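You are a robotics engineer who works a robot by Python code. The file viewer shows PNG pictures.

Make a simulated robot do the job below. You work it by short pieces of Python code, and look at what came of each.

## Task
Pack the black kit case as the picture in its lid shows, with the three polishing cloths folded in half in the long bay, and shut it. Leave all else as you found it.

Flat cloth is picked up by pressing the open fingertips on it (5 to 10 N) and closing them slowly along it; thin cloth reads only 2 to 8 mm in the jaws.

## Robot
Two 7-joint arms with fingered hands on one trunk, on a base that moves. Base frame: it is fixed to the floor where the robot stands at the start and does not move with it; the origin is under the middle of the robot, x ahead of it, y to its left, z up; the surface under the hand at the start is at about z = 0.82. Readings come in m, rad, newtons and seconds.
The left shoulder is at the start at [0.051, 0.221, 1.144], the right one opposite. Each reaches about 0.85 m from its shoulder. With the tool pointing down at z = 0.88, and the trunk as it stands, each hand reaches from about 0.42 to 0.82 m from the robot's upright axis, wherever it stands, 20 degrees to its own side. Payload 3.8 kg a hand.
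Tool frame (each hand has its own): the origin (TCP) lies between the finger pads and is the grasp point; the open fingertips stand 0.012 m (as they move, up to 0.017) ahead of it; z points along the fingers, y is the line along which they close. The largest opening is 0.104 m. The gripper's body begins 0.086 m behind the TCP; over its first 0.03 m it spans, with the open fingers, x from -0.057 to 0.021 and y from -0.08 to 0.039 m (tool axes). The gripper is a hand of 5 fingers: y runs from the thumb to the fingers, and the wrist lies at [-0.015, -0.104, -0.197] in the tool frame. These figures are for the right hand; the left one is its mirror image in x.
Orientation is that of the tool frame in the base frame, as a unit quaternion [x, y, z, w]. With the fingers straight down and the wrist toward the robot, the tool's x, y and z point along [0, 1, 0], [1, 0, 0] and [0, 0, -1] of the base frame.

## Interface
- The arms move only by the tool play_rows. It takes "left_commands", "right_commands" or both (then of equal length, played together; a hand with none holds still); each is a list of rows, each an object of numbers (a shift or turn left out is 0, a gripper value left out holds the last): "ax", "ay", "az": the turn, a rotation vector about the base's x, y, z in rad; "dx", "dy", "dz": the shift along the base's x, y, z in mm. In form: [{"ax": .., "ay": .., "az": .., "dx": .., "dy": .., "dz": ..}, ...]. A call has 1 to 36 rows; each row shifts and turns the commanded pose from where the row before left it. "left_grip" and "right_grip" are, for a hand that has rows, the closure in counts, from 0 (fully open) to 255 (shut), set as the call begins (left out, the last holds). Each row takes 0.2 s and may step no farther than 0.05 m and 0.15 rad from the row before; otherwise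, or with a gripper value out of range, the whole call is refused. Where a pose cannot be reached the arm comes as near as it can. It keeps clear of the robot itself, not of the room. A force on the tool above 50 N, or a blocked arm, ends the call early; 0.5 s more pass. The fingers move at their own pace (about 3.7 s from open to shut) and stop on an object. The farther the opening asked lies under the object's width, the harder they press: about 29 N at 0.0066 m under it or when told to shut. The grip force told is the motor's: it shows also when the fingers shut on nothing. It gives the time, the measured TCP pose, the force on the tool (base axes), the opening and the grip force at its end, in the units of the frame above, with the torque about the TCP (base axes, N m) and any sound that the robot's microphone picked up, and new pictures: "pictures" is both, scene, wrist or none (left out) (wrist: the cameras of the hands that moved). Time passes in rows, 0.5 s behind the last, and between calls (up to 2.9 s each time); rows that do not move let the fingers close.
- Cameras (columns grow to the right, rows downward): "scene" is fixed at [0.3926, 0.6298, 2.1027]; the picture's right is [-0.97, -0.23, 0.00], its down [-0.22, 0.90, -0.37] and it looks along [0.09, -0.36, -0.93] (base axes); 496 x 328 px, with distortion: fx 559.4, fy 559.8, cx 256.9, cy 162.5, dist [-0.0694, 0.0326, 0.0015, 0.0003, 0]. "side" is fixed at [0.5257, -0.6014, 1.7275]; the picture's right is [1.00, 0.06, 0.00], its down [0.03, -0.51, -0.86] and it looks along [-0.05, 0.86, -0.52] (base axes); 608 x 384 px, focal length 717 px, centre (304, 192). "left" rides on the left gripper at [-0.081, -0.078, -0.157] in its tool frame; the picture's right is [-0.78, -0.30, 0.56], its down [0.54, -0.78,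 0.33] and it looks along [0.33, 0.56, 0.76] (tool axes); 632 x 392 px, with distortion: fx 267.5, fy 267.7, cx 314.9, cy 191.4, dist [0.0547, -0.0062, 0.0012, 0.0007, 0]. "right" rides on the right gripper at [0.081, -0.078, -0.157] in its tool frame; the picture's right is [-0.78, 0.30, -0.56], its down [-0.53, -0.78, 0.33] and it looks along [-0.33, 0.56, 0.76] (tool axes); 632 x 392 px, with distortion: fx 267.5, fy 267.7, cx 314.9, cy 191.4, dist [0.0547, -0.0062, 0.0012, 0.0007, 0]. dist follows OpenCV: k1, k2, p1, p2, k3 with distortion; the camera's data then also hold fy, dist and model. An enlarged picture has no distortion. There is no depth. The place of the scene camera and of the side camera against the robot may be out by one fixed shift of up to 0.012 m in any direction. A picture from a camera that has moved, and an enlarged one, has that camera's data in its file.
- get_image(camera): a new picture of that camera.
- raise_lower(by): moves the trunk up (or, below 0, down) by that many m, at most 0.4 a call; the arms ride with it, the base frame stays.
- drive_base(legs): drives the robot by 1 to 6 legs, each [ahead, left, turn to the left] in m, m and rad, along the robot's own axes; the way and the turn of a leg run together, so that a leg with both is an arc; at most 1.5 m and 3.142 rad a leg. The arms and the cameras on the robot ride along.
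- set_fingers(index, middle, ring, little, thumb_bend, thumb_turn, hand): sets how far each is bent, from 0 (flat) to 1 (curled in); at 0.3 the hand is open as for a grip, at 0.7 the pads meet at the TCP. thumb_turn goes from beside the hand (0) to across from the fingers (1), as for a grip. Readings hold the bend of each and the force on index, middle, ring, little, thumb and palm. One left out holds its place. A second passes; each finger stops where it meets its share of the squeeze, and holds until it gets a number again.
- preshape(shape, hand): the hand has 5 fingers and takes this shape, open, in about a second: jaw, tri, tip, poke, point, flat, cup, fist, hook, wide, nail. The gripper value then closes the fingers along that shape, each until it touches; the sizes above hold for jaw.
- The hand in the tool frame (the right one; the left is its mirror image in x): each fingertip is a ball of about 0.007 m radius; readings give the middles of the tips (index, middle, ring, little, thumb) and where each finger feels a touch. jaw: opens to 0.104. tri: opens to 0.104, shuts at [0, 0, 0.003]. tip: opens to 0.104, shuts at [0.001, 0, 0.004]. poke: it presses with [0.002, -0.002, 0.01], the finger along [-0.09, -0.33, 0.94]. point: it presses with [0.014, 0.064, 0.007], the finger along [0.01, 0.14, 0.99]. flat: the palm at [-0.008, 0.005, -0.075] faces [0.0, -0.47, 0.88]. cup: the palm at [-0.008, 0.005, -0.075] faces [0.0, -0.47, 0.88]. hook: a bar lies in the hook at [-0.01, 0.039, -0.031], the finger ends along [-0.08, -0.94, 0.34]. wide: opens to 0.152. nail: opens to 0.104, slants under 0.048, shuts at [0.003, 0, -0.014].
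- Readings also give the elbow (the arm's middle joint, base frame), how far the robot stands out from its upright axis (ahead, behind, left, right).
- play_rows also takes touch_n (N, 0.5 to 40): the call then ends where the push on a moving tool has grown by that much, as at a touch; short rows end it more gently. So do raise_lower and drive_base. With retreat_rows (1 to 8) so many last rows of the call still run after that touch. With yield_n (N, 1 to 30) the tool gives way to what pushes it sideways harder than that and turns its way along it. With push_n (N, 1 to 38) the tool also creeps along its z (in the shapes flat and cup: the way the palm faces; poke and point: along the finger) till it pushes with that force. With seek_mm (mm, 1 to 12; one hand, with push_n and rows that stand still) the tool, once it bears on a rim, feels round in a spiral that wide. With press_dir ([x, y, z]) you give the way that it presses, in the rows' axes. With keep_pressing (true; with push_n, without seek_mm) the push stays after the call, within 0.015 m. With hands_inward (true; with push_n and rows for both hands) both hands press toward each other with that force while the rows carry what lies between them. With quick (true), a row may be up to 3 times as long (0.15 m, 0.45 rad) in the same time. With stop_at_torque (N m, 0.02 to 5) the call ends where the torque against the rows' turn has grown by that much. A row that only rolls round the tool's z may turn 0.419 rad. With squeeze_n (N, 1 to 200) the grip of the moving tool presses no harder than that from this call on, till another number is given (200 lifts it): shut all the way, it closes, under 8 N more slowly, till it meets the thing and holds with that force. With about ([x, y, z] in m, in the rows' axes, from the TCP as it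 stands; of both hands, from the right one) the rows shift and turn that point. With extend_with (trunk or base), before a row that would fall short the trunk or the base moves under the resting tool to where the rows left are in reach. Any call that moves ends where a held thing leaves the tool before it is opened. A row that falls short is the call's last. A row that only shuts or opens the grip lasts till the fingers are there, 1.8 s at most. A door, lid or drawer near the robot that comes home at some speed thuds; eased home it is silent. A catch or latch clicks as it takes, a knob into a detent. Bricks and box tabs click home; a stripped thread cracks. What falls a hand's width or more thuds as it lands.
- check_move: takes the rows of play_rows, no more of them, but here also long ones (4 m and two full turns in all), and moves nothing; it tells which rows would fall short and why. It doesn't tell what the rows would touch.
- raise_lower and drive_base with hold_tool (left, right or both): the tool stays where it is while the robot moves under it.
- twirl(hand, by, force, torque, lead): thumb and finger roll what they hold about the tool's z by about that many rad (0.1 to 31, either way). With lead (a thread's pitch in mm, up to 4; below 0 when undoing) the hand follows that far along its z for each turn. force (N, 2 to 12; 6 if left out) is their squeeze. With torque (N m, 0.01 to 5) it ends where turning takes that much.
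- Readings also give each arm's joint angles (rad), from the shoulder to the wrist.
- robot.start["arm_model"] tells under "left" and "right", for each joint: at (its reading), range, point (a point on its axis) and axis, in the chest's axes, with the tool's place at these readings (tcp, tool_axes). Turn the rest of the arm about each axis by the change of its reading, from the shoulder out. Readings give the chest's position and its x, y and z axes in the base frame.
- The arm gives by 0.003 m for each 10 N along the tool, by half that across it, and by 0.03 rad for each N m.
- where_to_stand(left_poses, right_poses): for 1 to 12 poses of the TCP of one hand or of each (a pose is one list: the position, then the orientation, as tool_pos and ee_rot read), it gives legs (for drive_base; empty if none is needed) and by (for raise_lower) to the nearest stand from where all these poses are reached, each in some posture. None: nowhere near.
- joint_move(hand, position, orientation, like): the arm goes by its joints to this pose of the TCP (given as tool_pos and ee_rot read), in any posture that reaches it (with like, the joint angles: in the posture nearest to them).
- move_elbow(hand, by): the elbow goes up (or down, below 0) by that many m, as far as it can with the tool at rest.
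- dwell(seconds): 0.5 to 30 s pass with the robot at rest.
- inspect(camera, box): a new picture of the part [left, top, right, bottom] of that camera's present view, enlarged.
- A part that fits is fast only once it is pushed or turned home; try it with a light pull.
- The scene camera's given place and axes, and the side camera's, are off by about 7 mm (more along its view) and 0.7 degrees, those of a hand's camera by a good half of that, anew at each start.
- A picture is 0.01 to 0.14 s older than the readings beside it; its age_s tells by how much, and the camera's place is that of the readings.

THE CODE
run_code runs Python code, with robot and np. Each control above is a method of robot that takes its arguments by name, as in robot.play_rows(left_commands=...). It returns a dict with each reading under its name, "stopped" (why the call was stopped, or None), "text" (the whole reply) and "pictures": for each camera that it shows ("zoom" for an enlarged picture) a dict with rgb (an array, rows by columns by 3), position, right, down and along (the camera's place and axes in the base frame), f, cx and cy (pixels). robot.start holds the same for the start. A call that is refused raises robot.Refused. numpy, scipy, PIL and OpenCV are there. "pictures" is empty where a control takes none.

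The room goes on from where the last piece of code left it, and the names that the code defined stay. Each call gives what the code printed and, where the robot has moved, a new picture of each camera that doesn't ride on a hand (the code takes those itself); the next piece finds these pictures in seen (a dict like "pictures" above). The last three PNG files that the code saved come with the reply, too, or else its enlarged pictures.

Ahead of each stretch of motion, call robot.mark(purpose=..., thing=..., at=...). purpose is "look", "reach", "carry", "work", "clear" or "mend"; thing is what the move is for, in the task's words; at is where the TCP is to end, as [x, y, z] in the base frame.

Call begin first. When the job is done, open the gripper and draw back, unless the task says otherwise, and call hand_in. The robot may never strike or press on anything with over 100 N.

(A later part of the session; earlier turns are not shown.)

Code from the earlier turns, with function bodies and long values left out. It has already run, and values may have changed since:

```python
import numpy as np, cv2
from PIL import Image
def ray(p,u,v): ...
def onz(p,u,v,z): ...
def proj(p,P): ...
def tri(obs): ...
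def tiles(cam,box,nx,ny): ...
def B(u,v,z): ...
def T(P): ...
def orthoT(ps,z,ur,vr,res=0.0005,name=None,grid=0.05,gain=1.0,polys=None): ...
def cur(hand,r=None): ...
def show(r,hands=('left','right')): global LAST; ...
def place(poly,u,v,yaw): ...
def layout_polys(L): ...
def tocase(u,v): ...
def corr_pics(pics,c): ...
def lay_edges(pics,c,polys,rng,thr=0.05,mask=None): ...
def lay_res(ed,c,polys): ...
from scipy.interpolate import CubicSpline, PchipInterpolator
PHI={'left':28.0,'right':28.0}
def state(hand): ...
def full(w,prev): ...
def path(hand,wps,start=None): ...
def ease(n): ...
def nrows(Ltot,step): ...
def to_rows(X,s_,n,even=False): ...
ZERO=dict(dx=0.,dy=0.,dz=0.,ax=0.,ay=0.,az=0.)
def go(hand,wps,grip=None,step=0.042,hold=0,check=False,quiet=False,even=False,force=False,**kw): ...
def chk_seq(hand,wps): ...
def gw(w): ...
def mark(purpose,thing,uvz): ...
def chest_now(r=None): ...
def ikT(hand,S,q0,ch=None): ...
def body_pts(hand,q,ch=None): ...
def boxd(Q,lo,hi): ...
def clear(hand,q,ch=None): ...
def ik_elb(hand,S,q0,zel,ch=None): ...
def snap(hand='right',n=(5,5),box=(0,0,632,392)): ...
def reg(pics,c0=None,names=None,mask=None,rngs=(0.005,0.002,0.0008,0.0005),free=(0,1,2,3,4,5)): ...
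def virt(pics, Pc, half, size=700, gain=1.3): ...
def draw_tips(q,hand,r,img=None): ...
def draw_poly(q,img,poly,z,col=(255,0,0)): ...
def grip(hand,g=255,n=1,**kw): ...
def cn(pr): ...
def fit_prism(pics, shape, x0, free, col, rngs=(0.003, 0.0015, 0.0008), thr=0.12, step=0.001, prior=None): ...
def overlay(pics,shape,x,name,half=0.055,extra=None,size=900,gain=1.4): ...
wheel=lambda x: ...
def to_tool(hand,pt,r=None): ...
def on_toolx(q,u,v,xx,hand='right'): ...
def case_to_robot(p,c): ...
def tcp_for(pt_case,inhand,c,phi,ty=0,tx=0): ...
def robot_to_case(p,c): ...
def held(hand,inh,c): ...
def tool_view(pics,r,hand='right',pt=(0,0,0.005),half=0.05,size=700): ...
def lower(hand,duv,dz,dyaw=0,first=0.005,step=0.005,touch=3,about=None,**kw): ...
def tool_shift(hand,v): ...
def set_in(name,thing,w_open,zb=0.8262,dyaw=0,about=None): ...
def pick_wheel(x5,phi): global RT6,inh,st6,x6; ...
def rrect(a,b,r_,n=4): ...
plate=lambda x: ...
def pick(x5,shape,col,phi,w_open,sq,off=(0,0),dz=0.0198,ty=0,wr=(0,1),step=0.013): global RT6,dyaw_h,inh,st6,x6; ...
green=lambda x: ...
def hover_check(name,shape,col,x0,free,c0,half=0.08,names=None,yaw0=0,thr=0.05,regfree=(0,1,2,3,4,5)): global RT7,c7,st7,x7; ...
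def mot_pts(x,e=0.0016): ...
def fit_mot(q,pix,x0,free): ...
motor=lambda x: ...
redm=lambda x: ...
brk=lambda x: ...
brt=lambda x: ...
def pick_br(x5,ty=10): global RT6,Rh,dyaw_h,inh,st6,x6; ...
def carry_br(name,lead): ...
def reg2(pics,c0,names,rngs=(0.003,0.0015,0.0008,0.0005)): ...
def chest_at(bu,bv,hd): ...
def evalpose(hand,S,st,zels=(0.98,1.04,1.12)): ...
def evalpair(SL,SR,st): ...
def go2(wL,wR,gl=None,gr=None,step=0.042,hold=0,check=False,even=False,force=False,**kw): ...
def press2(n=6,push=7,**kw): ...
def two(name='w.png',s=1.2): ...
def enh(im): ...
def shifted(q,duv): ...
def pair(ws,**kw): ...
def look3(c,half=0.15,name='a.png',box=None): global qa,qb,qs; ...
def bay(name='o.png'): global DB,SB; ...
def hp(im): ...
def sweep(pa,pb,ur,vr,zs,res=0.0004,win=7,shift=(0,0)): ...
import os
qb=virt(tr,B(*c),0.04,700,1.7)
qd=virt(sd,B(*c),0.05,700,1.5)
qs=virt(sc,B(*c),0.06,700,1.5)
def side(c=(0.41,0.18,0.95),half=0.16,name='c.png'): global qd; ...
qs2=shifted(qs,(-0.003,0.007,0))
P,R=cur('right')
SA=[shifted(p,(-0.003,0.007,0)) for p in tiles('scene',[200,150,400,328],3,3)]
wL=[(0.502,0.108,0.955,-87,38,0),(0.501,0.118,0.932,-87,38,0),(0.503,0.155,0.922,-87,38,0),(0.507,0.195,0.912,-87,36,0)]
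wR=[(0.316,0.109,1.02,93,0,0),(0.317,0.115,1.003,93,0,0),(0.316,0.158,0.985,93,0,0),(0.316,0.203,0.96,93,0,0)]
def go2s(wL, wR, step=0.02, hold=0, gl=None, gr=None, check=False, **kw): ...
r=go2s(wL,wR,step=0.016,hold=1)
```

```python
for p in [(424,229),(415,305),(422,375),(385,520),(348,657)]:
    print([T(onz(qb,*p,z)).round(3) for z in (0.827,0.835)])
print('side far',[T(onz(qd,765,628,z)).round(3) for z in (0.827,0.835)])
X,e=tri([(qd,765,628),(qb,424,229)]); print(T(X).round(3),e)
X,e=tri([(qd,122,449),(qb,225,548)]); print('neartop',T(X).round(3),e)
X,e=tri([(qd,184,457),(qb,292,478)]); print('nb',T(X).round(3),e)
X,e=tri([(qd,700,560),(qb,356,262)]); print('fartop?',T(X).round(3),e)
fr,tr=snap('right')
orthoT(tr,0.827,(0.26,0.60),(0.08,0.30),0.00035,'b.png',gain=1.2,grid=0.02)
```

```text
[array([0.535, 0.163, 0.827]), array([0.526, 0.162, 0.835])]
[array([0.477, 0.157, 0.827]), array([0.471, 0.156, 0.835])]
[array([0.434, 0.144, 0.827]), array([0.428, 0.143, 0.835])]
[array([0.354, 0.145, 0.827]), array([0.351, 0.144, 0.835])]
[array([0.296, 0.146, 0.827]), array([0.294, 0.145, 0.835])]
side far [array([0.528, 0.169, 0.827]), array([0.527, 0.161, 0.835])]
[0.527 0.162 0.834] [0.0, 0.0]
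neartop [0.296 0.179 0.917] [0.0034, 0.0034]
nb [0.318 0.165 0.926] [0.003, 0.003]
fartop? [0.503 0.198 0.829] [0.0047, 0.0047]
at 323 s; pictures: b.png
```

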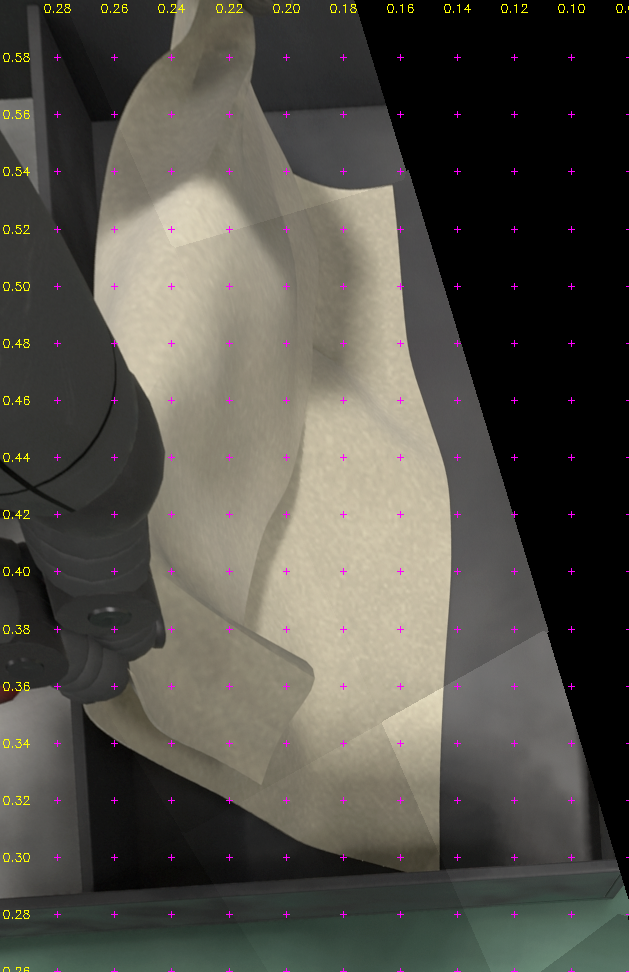

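```python
wL=[(0.506,0.178,0.918,-87,36,0),(0.507,0.155,0.916,-87,36,0)]
wR=[(0.317,0.178,0.968,93,0,0),(0.317,0.150,0.962,93,0,0)]
r=go2s(wL,wR,step=0.014,hold=1)
fr,tr=snap('right')
orthoT(tr,0.827,(0.26,0.60),(0.06,0.28),0.00035,'b.png',gain=1.2,grid=0.02)
qb=virt(tr,B(0.40,0.15,0.87),0.16,800,1.15); Image.fromarray(qb['rgb']).save('a.png'); side((0.41,0.17,0.92))
```

```text
rows 6 spacing 0.1955..0.1975
t 324.7 stopped None base [-0.1064, 0.0052, 0.08]
left uvz [0.5078 0.1544 0.9161] phi -86.7 zax [ 0.58  0.03 -0.81] F [-0.4, 0.4, 0.5] w 0.0 gf 29.2 elb [0.17 0.49 1.04] q [ 1.86  1.24 -1.41  1.99  1.6  -0.85 -0.83] ff [0.0, 0.1, 0.0, 0.1, 0.0, 0.0]
right uvz [0.317  0.1496 0.9615] phi 93.1 zax [ 0. -0. -1.] F [0.8, 0.0, 0.3] w 0.0 gf 29.4 elb [ 0.23 -0.26  1.12] q [ 2.14  0.19 -1.5   1.62  2.06 -1.06 -0.34] ff [0.2, 0.1, 0.0, 0.1, 0.0, 0.0]
extra {"left joints allow a turn about the tool's z of": [2.793, -0.524], "right joints allow a turn about the tool's z of": [2.094, -1.396]}
at 325 s; pictures: scene, side, b.png, a.png, c.png
```

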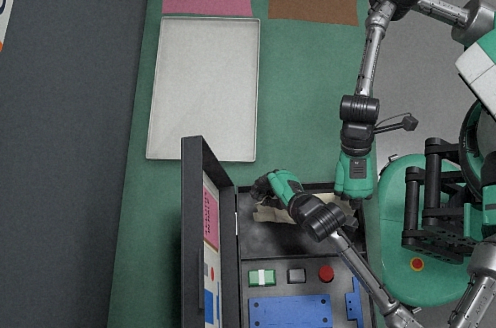

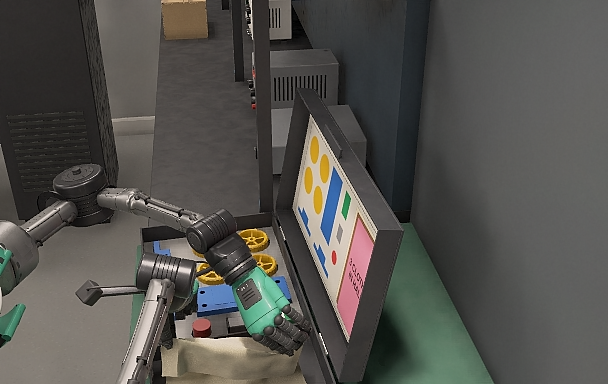

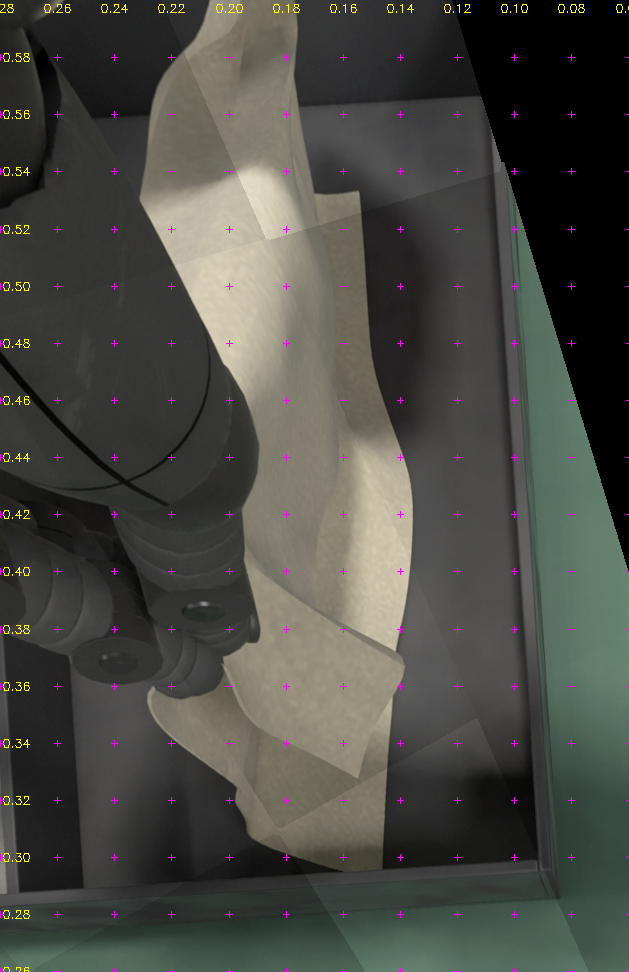

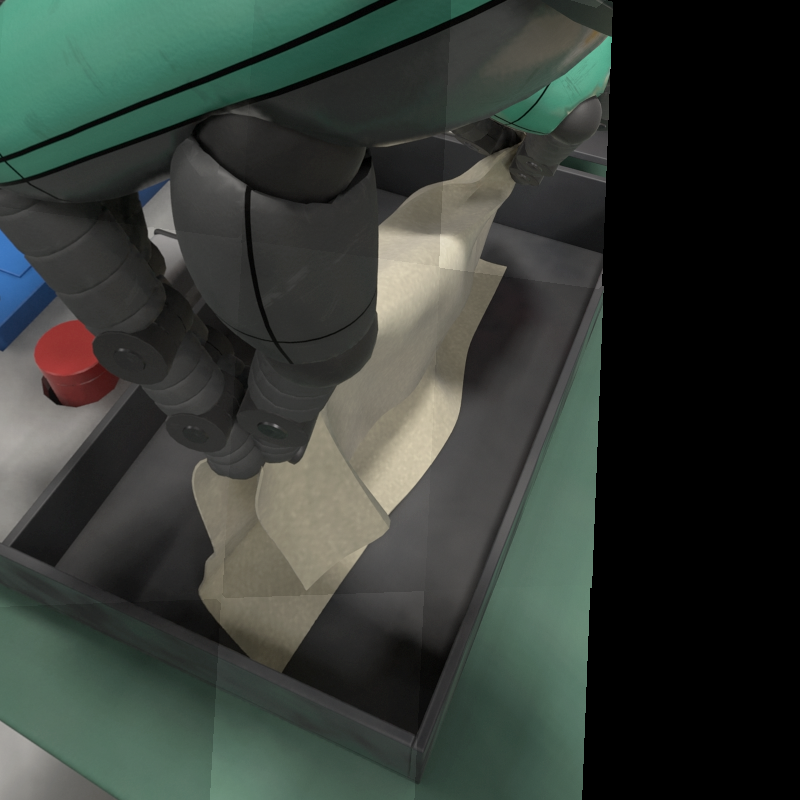

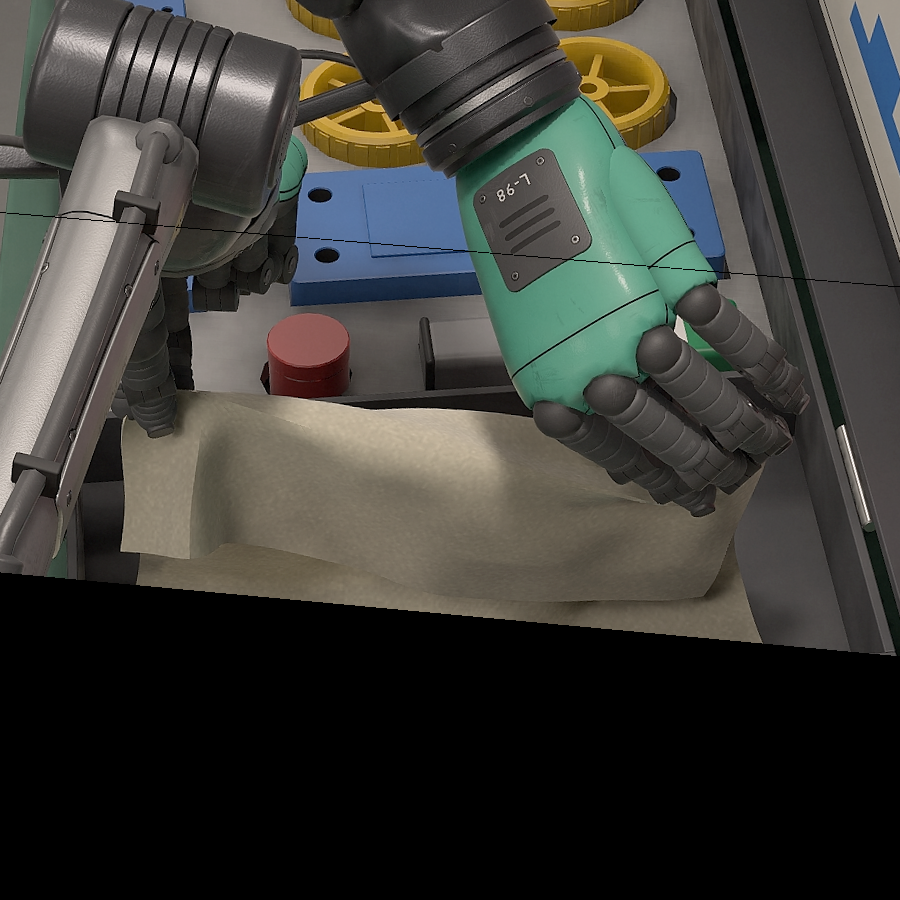

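```python
sd=tiles('side',[215,320,315,384],2,1); qd=virt(sd,B(0.48,0.16,0.87),0.07,800,1.3)
qb=virt(tr,B(0.48,0.16,0.86),0.07,800,1.15)
Image.fromarray(np.hstack([qd['rgb'],qb['rgb']])).save('a.png')
fl,tl=snap('left'); qa=virt(tl,B(0.49,0.17,0.87),0.08,800,1.15)
sc=[shifted(p,(-0.003,0.007,0)) for p in tiles('scene',[235,165,315,245],2,2)]; qs=virt(sc,B(0.49,0.17,0.86),0.08,800,1.4)
Image.fromarray(np.hstack([qa['rgb'],qs['rgb']])).save('b.png')
```

```text
at 325 s; pictures: a.png, b.png
```

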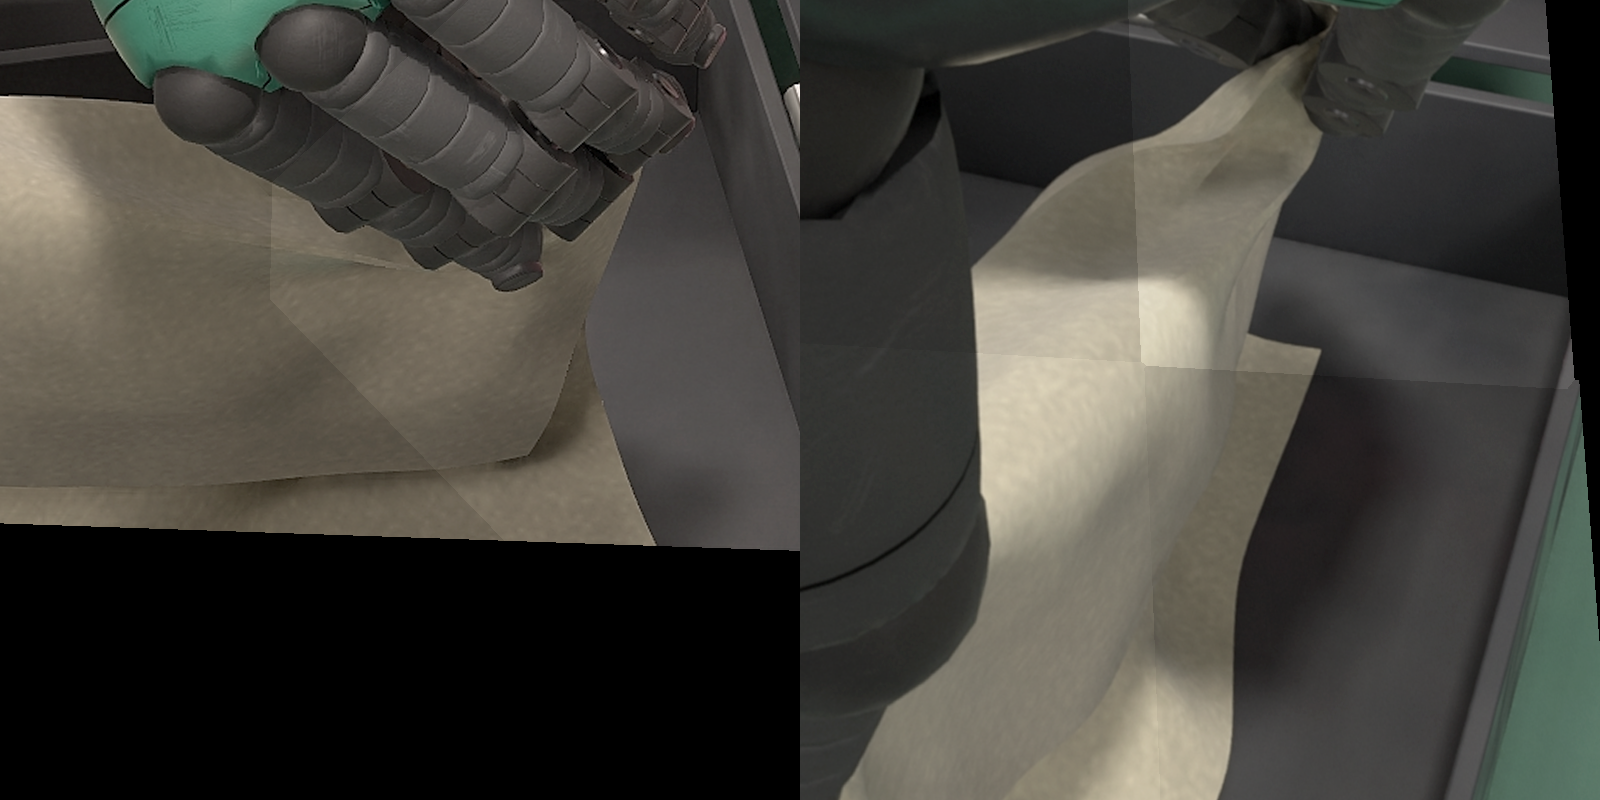

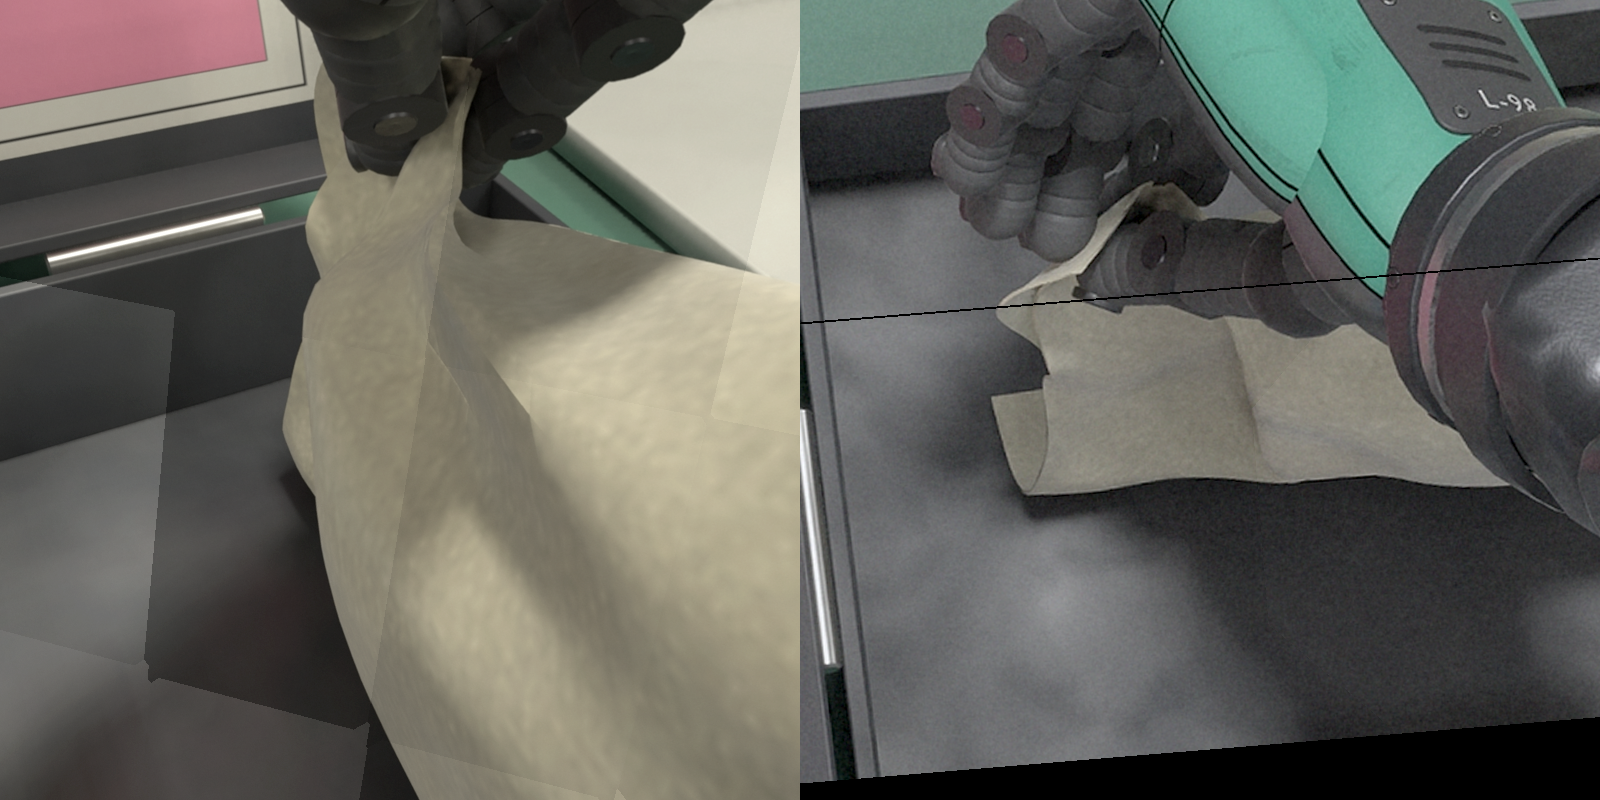

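```python
wL=[(0.510,0.150,0.930,-87,36,0),(0.512,0.143,0.932,-87,36,0),(0.513,0.143,0.921,-87,35,0)]
wR=[(0.317,0.149,0.955,93,0,0),(0.317,0.149,0.93,93,0,0),(0.317,0.151,0.903,93,0,0)]
r=go2s(wL,wR,step=0.012,hold=1)
fr,tr=snap('right')
orthoT(tr,0.829,(0.26,0.60),(0.06,0.28),0.00035,'b.png',gain=1.2,grid=0.02)
qb=virt(tr,B(0.40,0.15,0.85),0.16,800,1.15)
sc=[shifted(p,(-0.003,0.007,0)) for p in tiles('scene',[230,160,380,270],2,2)]; qs=virt(sc,B(0.42,0.18,0.85),0.16,800,1.4)
Image.fromarray(np.hstack([qb['rgb'],qs['rgb']])).save('a.png'); side((0.41,0.17,0.90))
```

```text
rows 9 spacing 0.1946..0.1970
t 327.0 stopped None base [-0.1064, 0.0052, 0.08]
left uvz [0.5124 0.1435 0.9211] phi -87.2 zax [ 0.57  0.03 -0.82] F [0.2, 0.3, 0.2] w 0.0 gf 29.4 elb [0.18 0.48 1.04] q [ 1.86  1.19 -1.4   1.96  1.61 -0.88 -0.83] ff [0.0, 0.1, 0.1, 0.0, 0.0, 0.0]
right uvz [0.3166 0.1512 0.9034] phi 93.1 zax [ 0. -0. -1.] F [0.5, -0.4, 0.1] w 0.0 gf 29.0 elb [ 0.24 -0.27  1.09] q [ 2.07  0.2  -1.58  1.68  1.98 -0.96 -0.33] ff [0.0, 0.0, 0.1, 0.0, 0.0, 0.1]
extra {"left joints allow a turn about the tool's z of": [2.793, -0.873], "right joints allow a turn about the tool's z of": [2.094, -1.222]}
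at 327 s; pictures: scene, side, b.png, a.png, c.png
```

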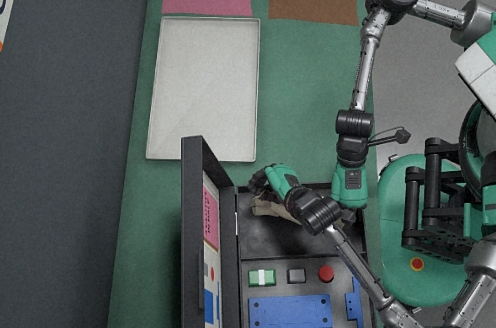

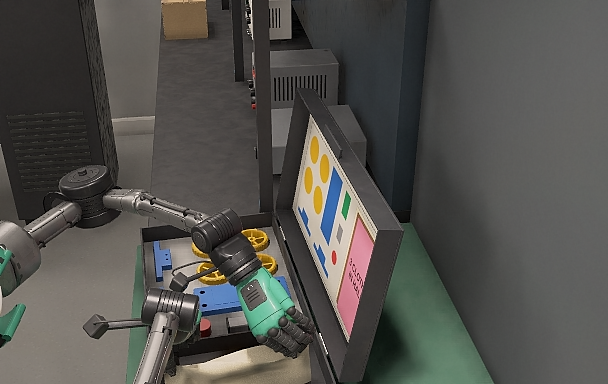

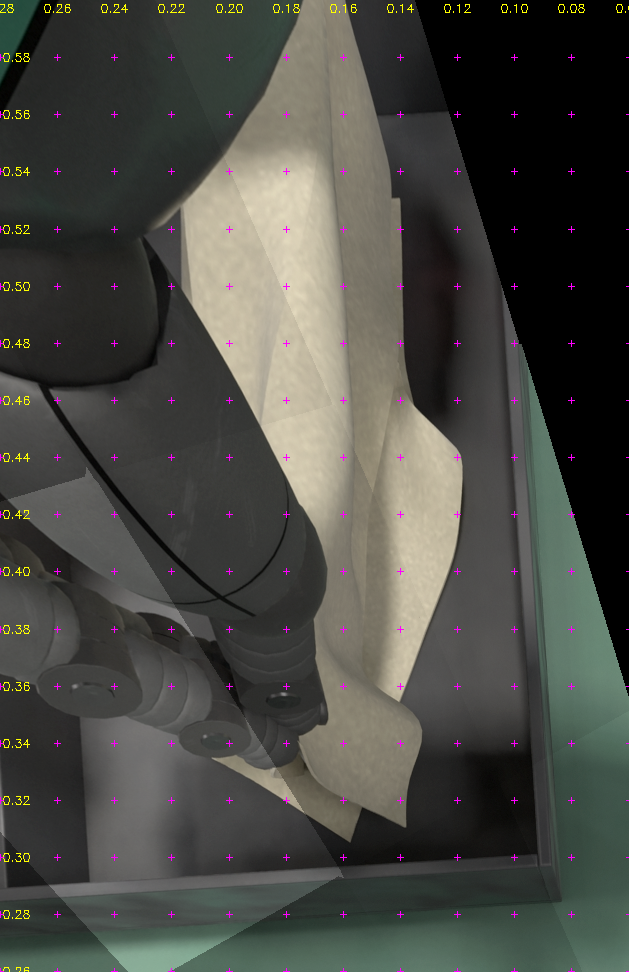

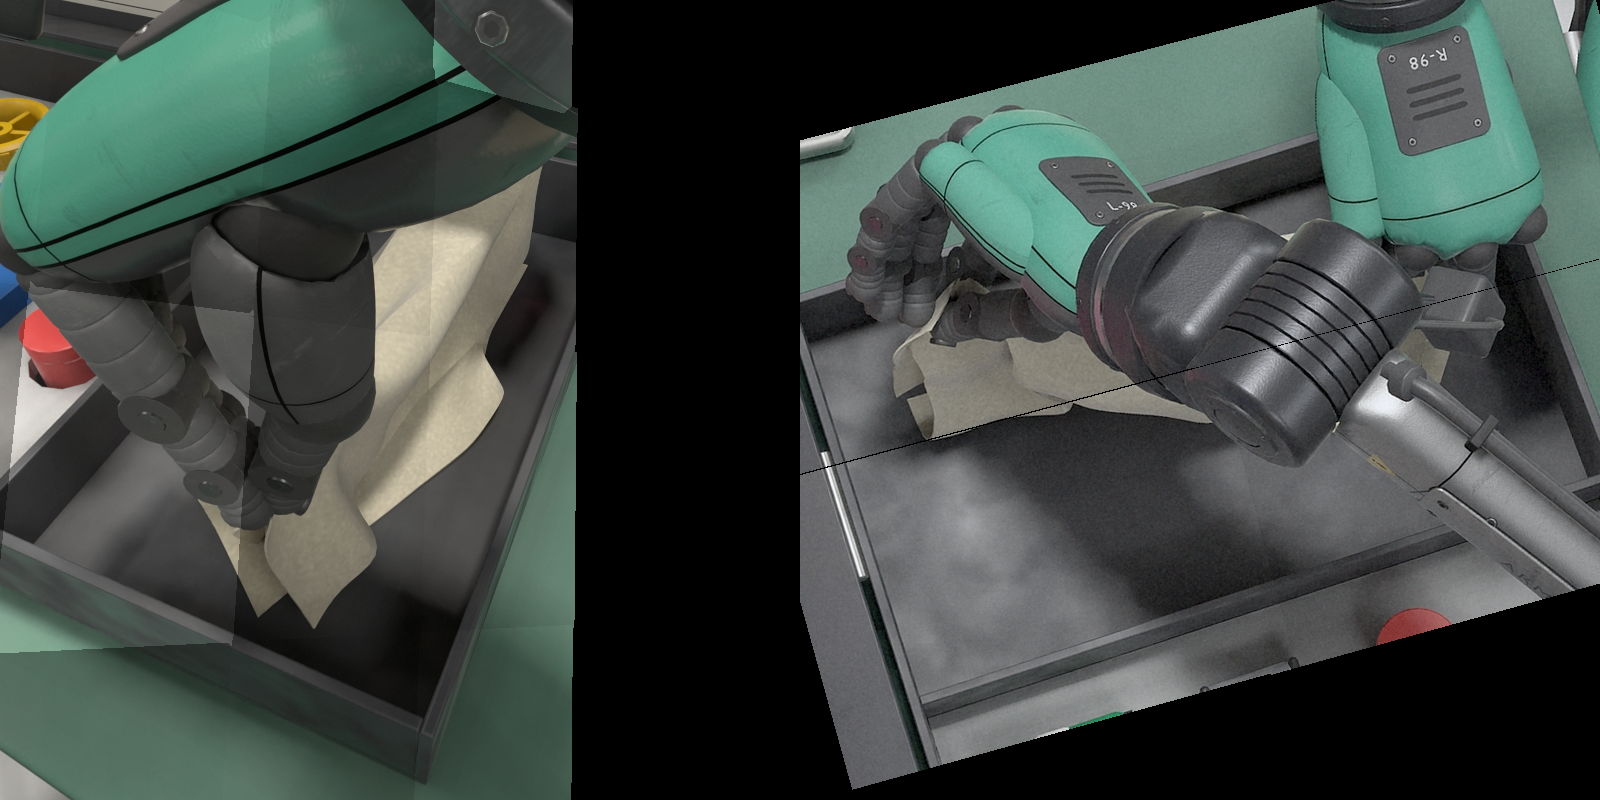

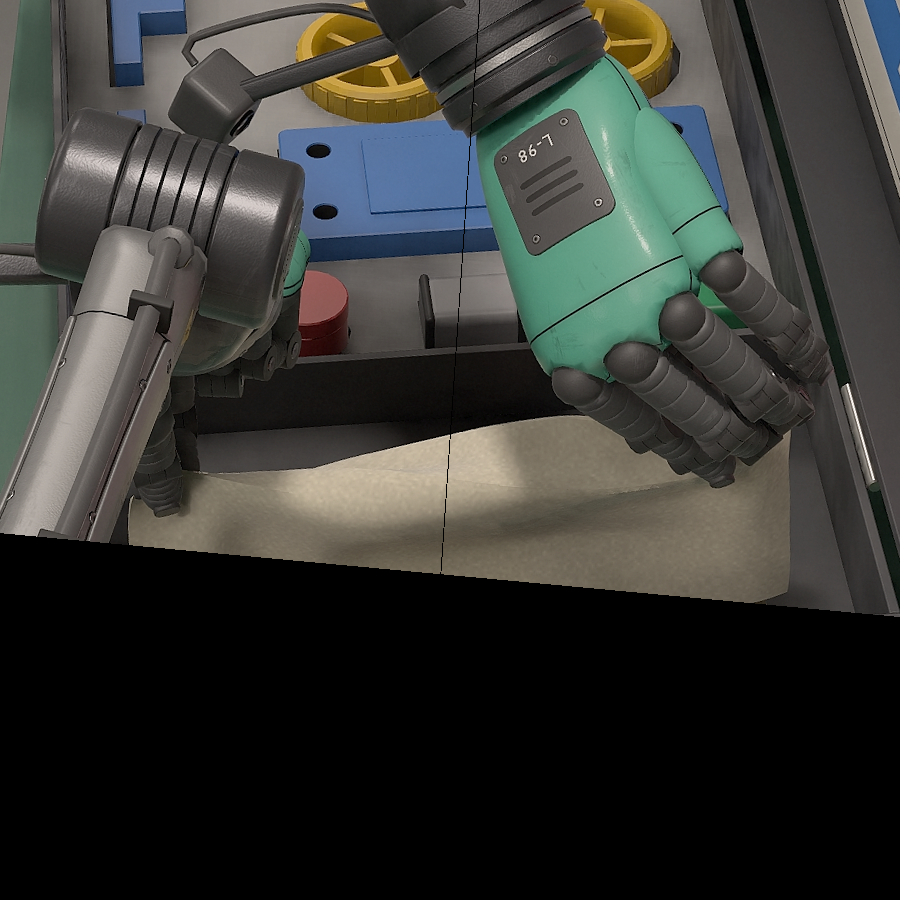

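```python
mark('mend','cream polishing cloth',(0.51,0.215,0.858))
wL=[(0.513,0.152,0.912,-87,35,0),(0.512,0.178,0.897,-87,34,0),(0.511,0.200,0.876,-87,33,0),(0.510,0.215,0.858,-87,32,0)]
wR=[(0.317,0.154,0.892,93,0,0),(0.317,0.168,0.877,93,0,0),(0.317,0.182,0.862,93,0,0),(0.317,0.192,0.85,93,0,0)]
r=go2s(wL,wR,step=0.012,hold=1)
def lookbay(z=0.83):
    global tr,tl,qb,qs
    fr,tr=snap('right')
    a=orthoT(tr,z,(0.26,0.60),(0.07,0.29),0.00035,'b.png',gain=1.2,grid=0.02)
    sc=[shifted(p,(-0.003,0.007,0)) for p in tiles('scene',[230,160,380,280],2,2)]
    orthoT(sc,z,(0.26,0.60),(0.07,0.29),0.00035,'a.png',gain=1.3,grid=0.02)
    im=np.hstack([np.array(Image.open('b.png')),np.array(Image.open('a.png'))]); os.remove('a.png'); Image.fromarray(im).save('b.png')
lookbay(); side((0.41,0.19,0.88)); two('w.png')
```

```text
rows 11 spacing 0.1945..0.1970
t 329.6 stopped None base [-0.1064, 0.0051, 0.08]
left uvz [0.51   0.2147 0.8576] phi -87.1 zax [ 0.53  0.03 -0.85] F [-0.1, 0.2, 0.2] w 0.0 gf 28.6 elb [0.14 0.5  1.02] q [ 1.71  1.35 -1.4   1.92  1.77 -0.81 -1.1 ] ff [0.1, 0.0, 0.0, 0.0, 0.0, 0.0]
right uvz [0.3176 0.1922 0.8501] phi 93.1 zax [ 0.    0.01 -1.  ] F [0.4, 0.1, 0.6] w 0.0 gf 29.2 elb [ 0.25 -0.23  1.07] q [ 1.99  0.07 -1.65  1.59  1.88 -0.87 -0.31] ff [0.1, 0.0, 0.0, 0.0, 0.0, 0.0]
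extra {"left joints allow a turn about the tool's z of": [2.618, -0.524], "right joints allow a turn about the tool's z of": [1.745, -1.222]}
at 330 s; pictures: scene, side, b.png, c.png, w.png
```

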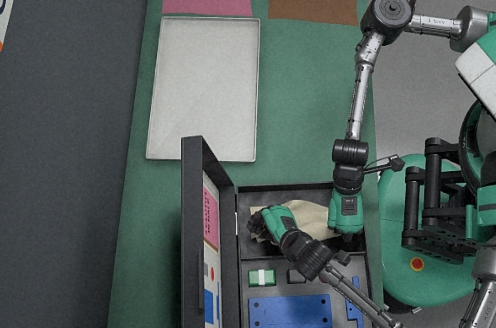

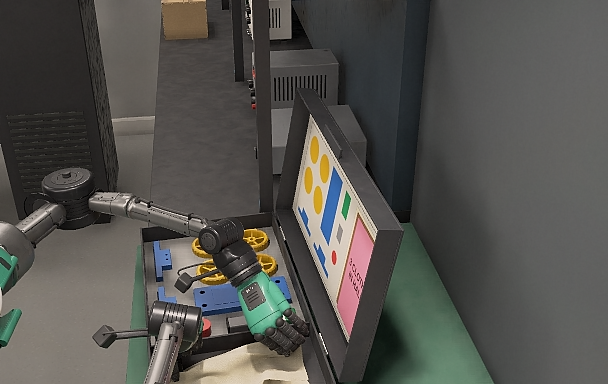

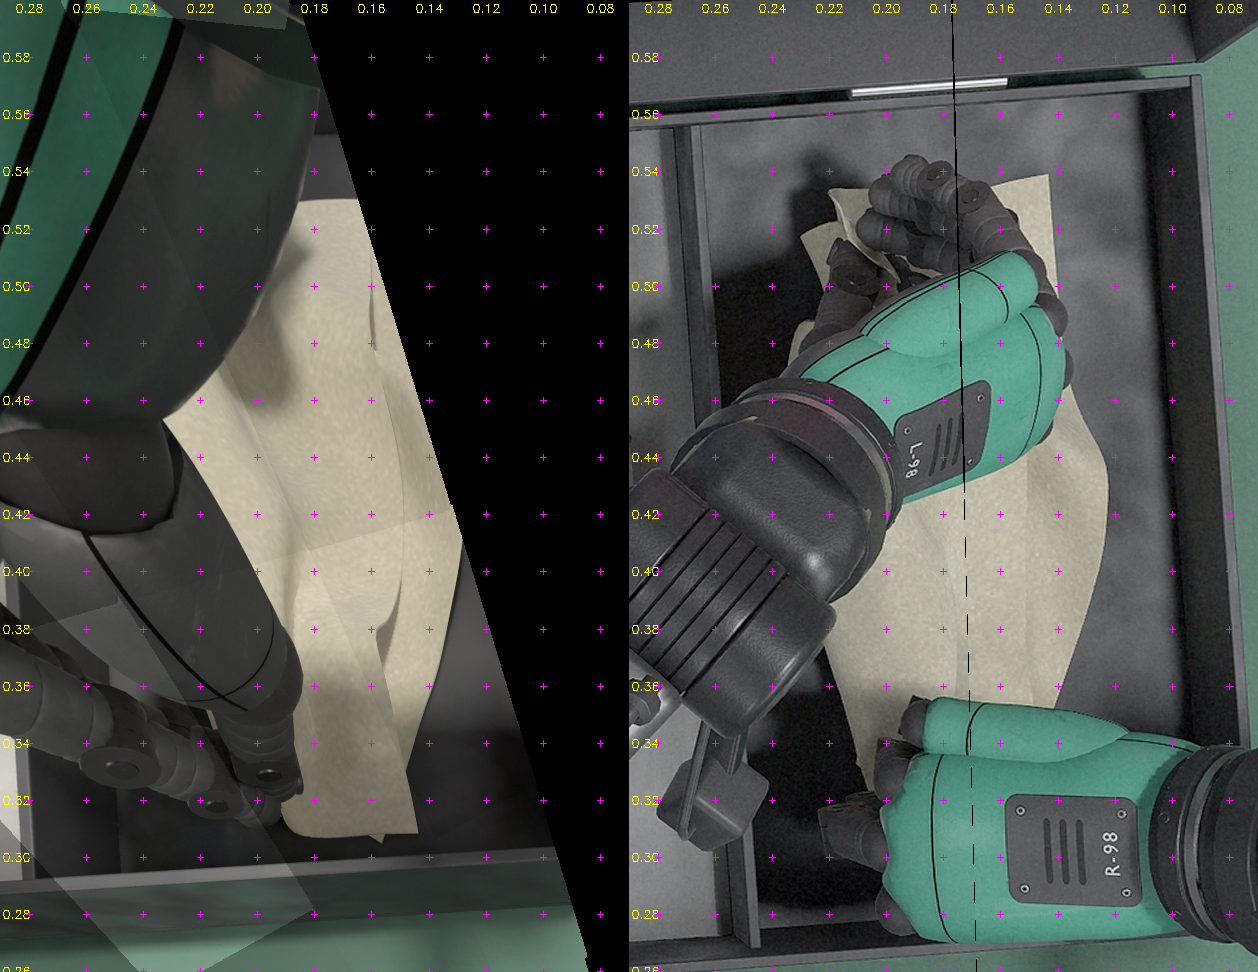

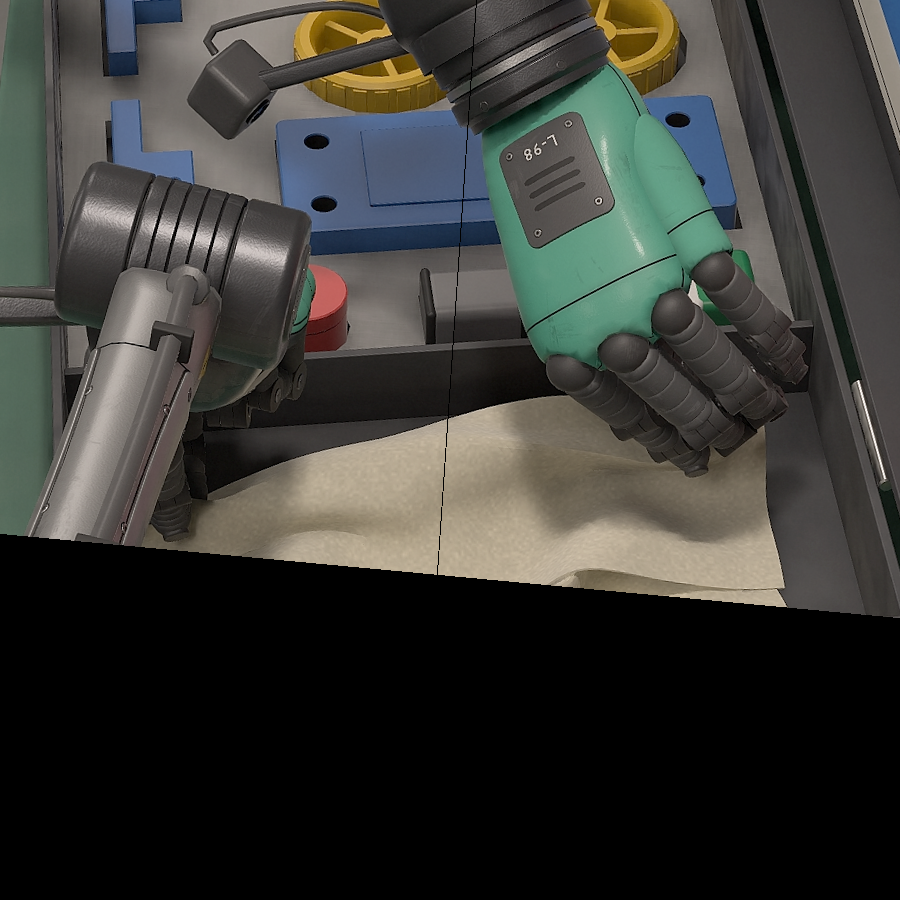

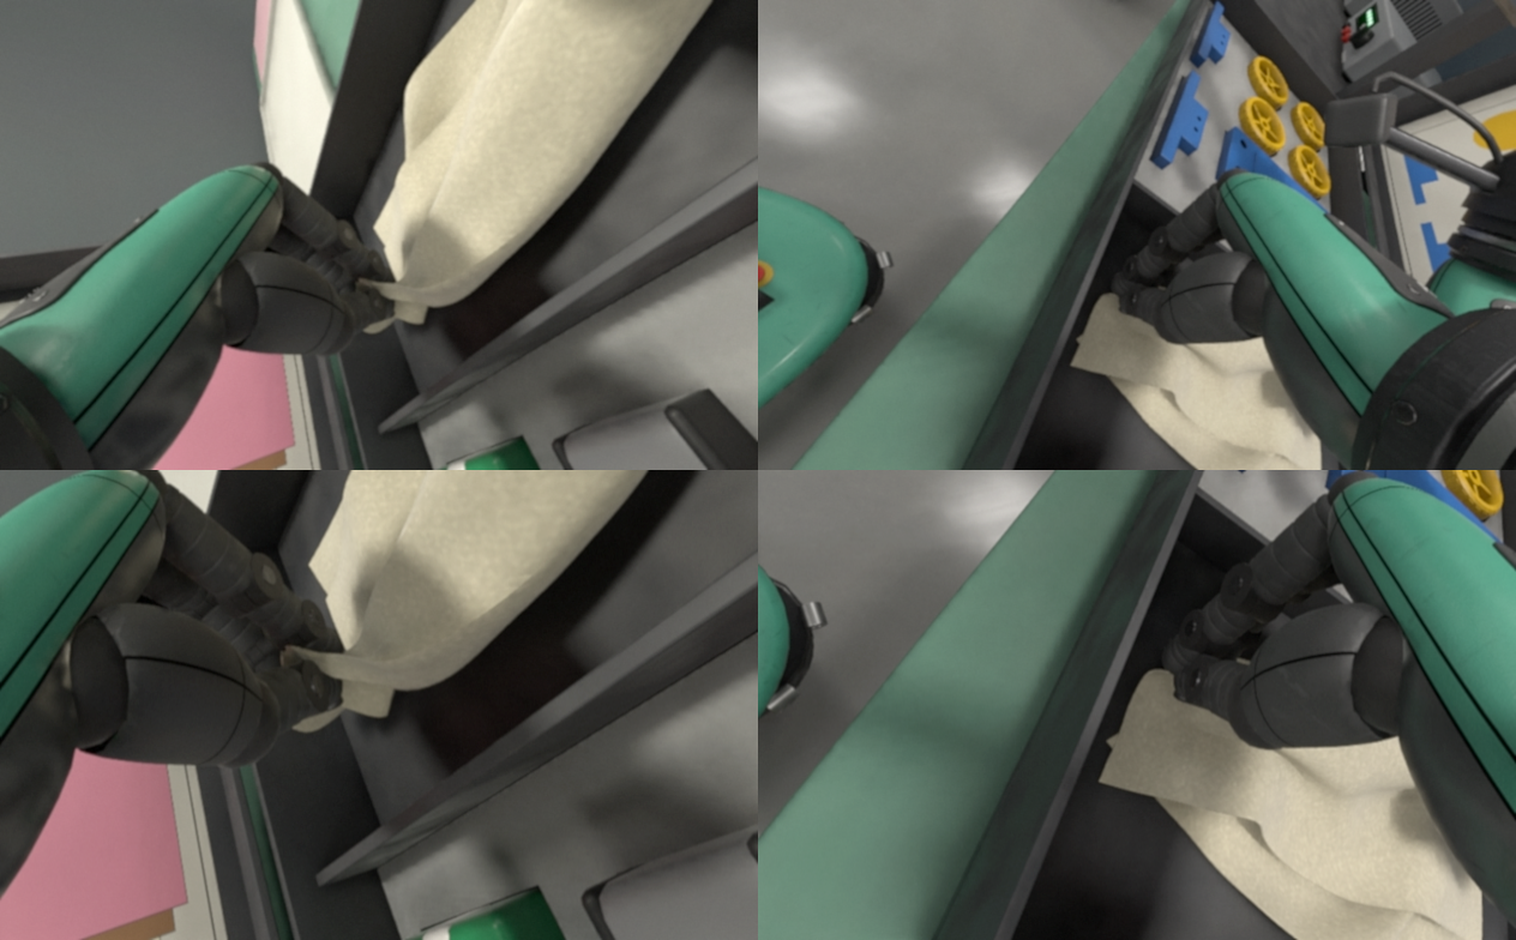

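```python
mark('mend','cream polishing cloth',(0.316,0.13,1.0))
wL=[(0.509,0.195,0.885,-87,34,0),(0.504,0.165,0.92,-87,36,0),(0.500,0.152,0.932,-87,38,0)]
wR=[(0.317,0.178,0.905,93,0,0),(0.316,0.15,0.968,93,0,0),(0.318,0.128,1.003,93,0,0)]
r=go2s(wL,wR,step=0.02,hold=1)
lookbay(0.827); side((0.41,0.16,0.92))
qb=virt(tr,B(0.40,0.15,0.88),0.17,800,1.15); Image.fromarray(qb['rgb']).save('a.png')
```

```text
rows 11 spacing 0.1935..0.1968
t 332.0 stopped None base [-0.1064, 0.0052, 0.08]
left uvz [0.4996 0.1523 0.933 ] phi -87.1 zax [ 0.61  0.04 -0.79] F [-1.4, -0.2, 0.8] w 0.0 gf 29.2 elb [0.17 0.49 1.04] q [ 1.87  1.25 -1.38  2.04  1.58 -0.87 -0.81] ff [0.1, 0.0, 0.0, 0.0, 0.1, 0.0]
right uvz [0.3181 0.1278 1.0031] phi 93.1 zax [-0. -0. -1.] F [2.0, 0.6, -0.9] w 0.0 gf 28.9 elb [ 0.22 -0.28  1.13] q [ 2.18  0.24 -1.43  1.61  2.11 -1.16 -0.35] ff [0.0, 0.0, 0.0, 0.0, 0.0, 0.1]
extra {"left joints allow a turn about the tool's z of": [2.443, -0.698], "right joints allow a turn about the tool's z of": [2.269, -1.396]}
at 332 s; pictures: scene, side, b.png, c.png, a.png
```

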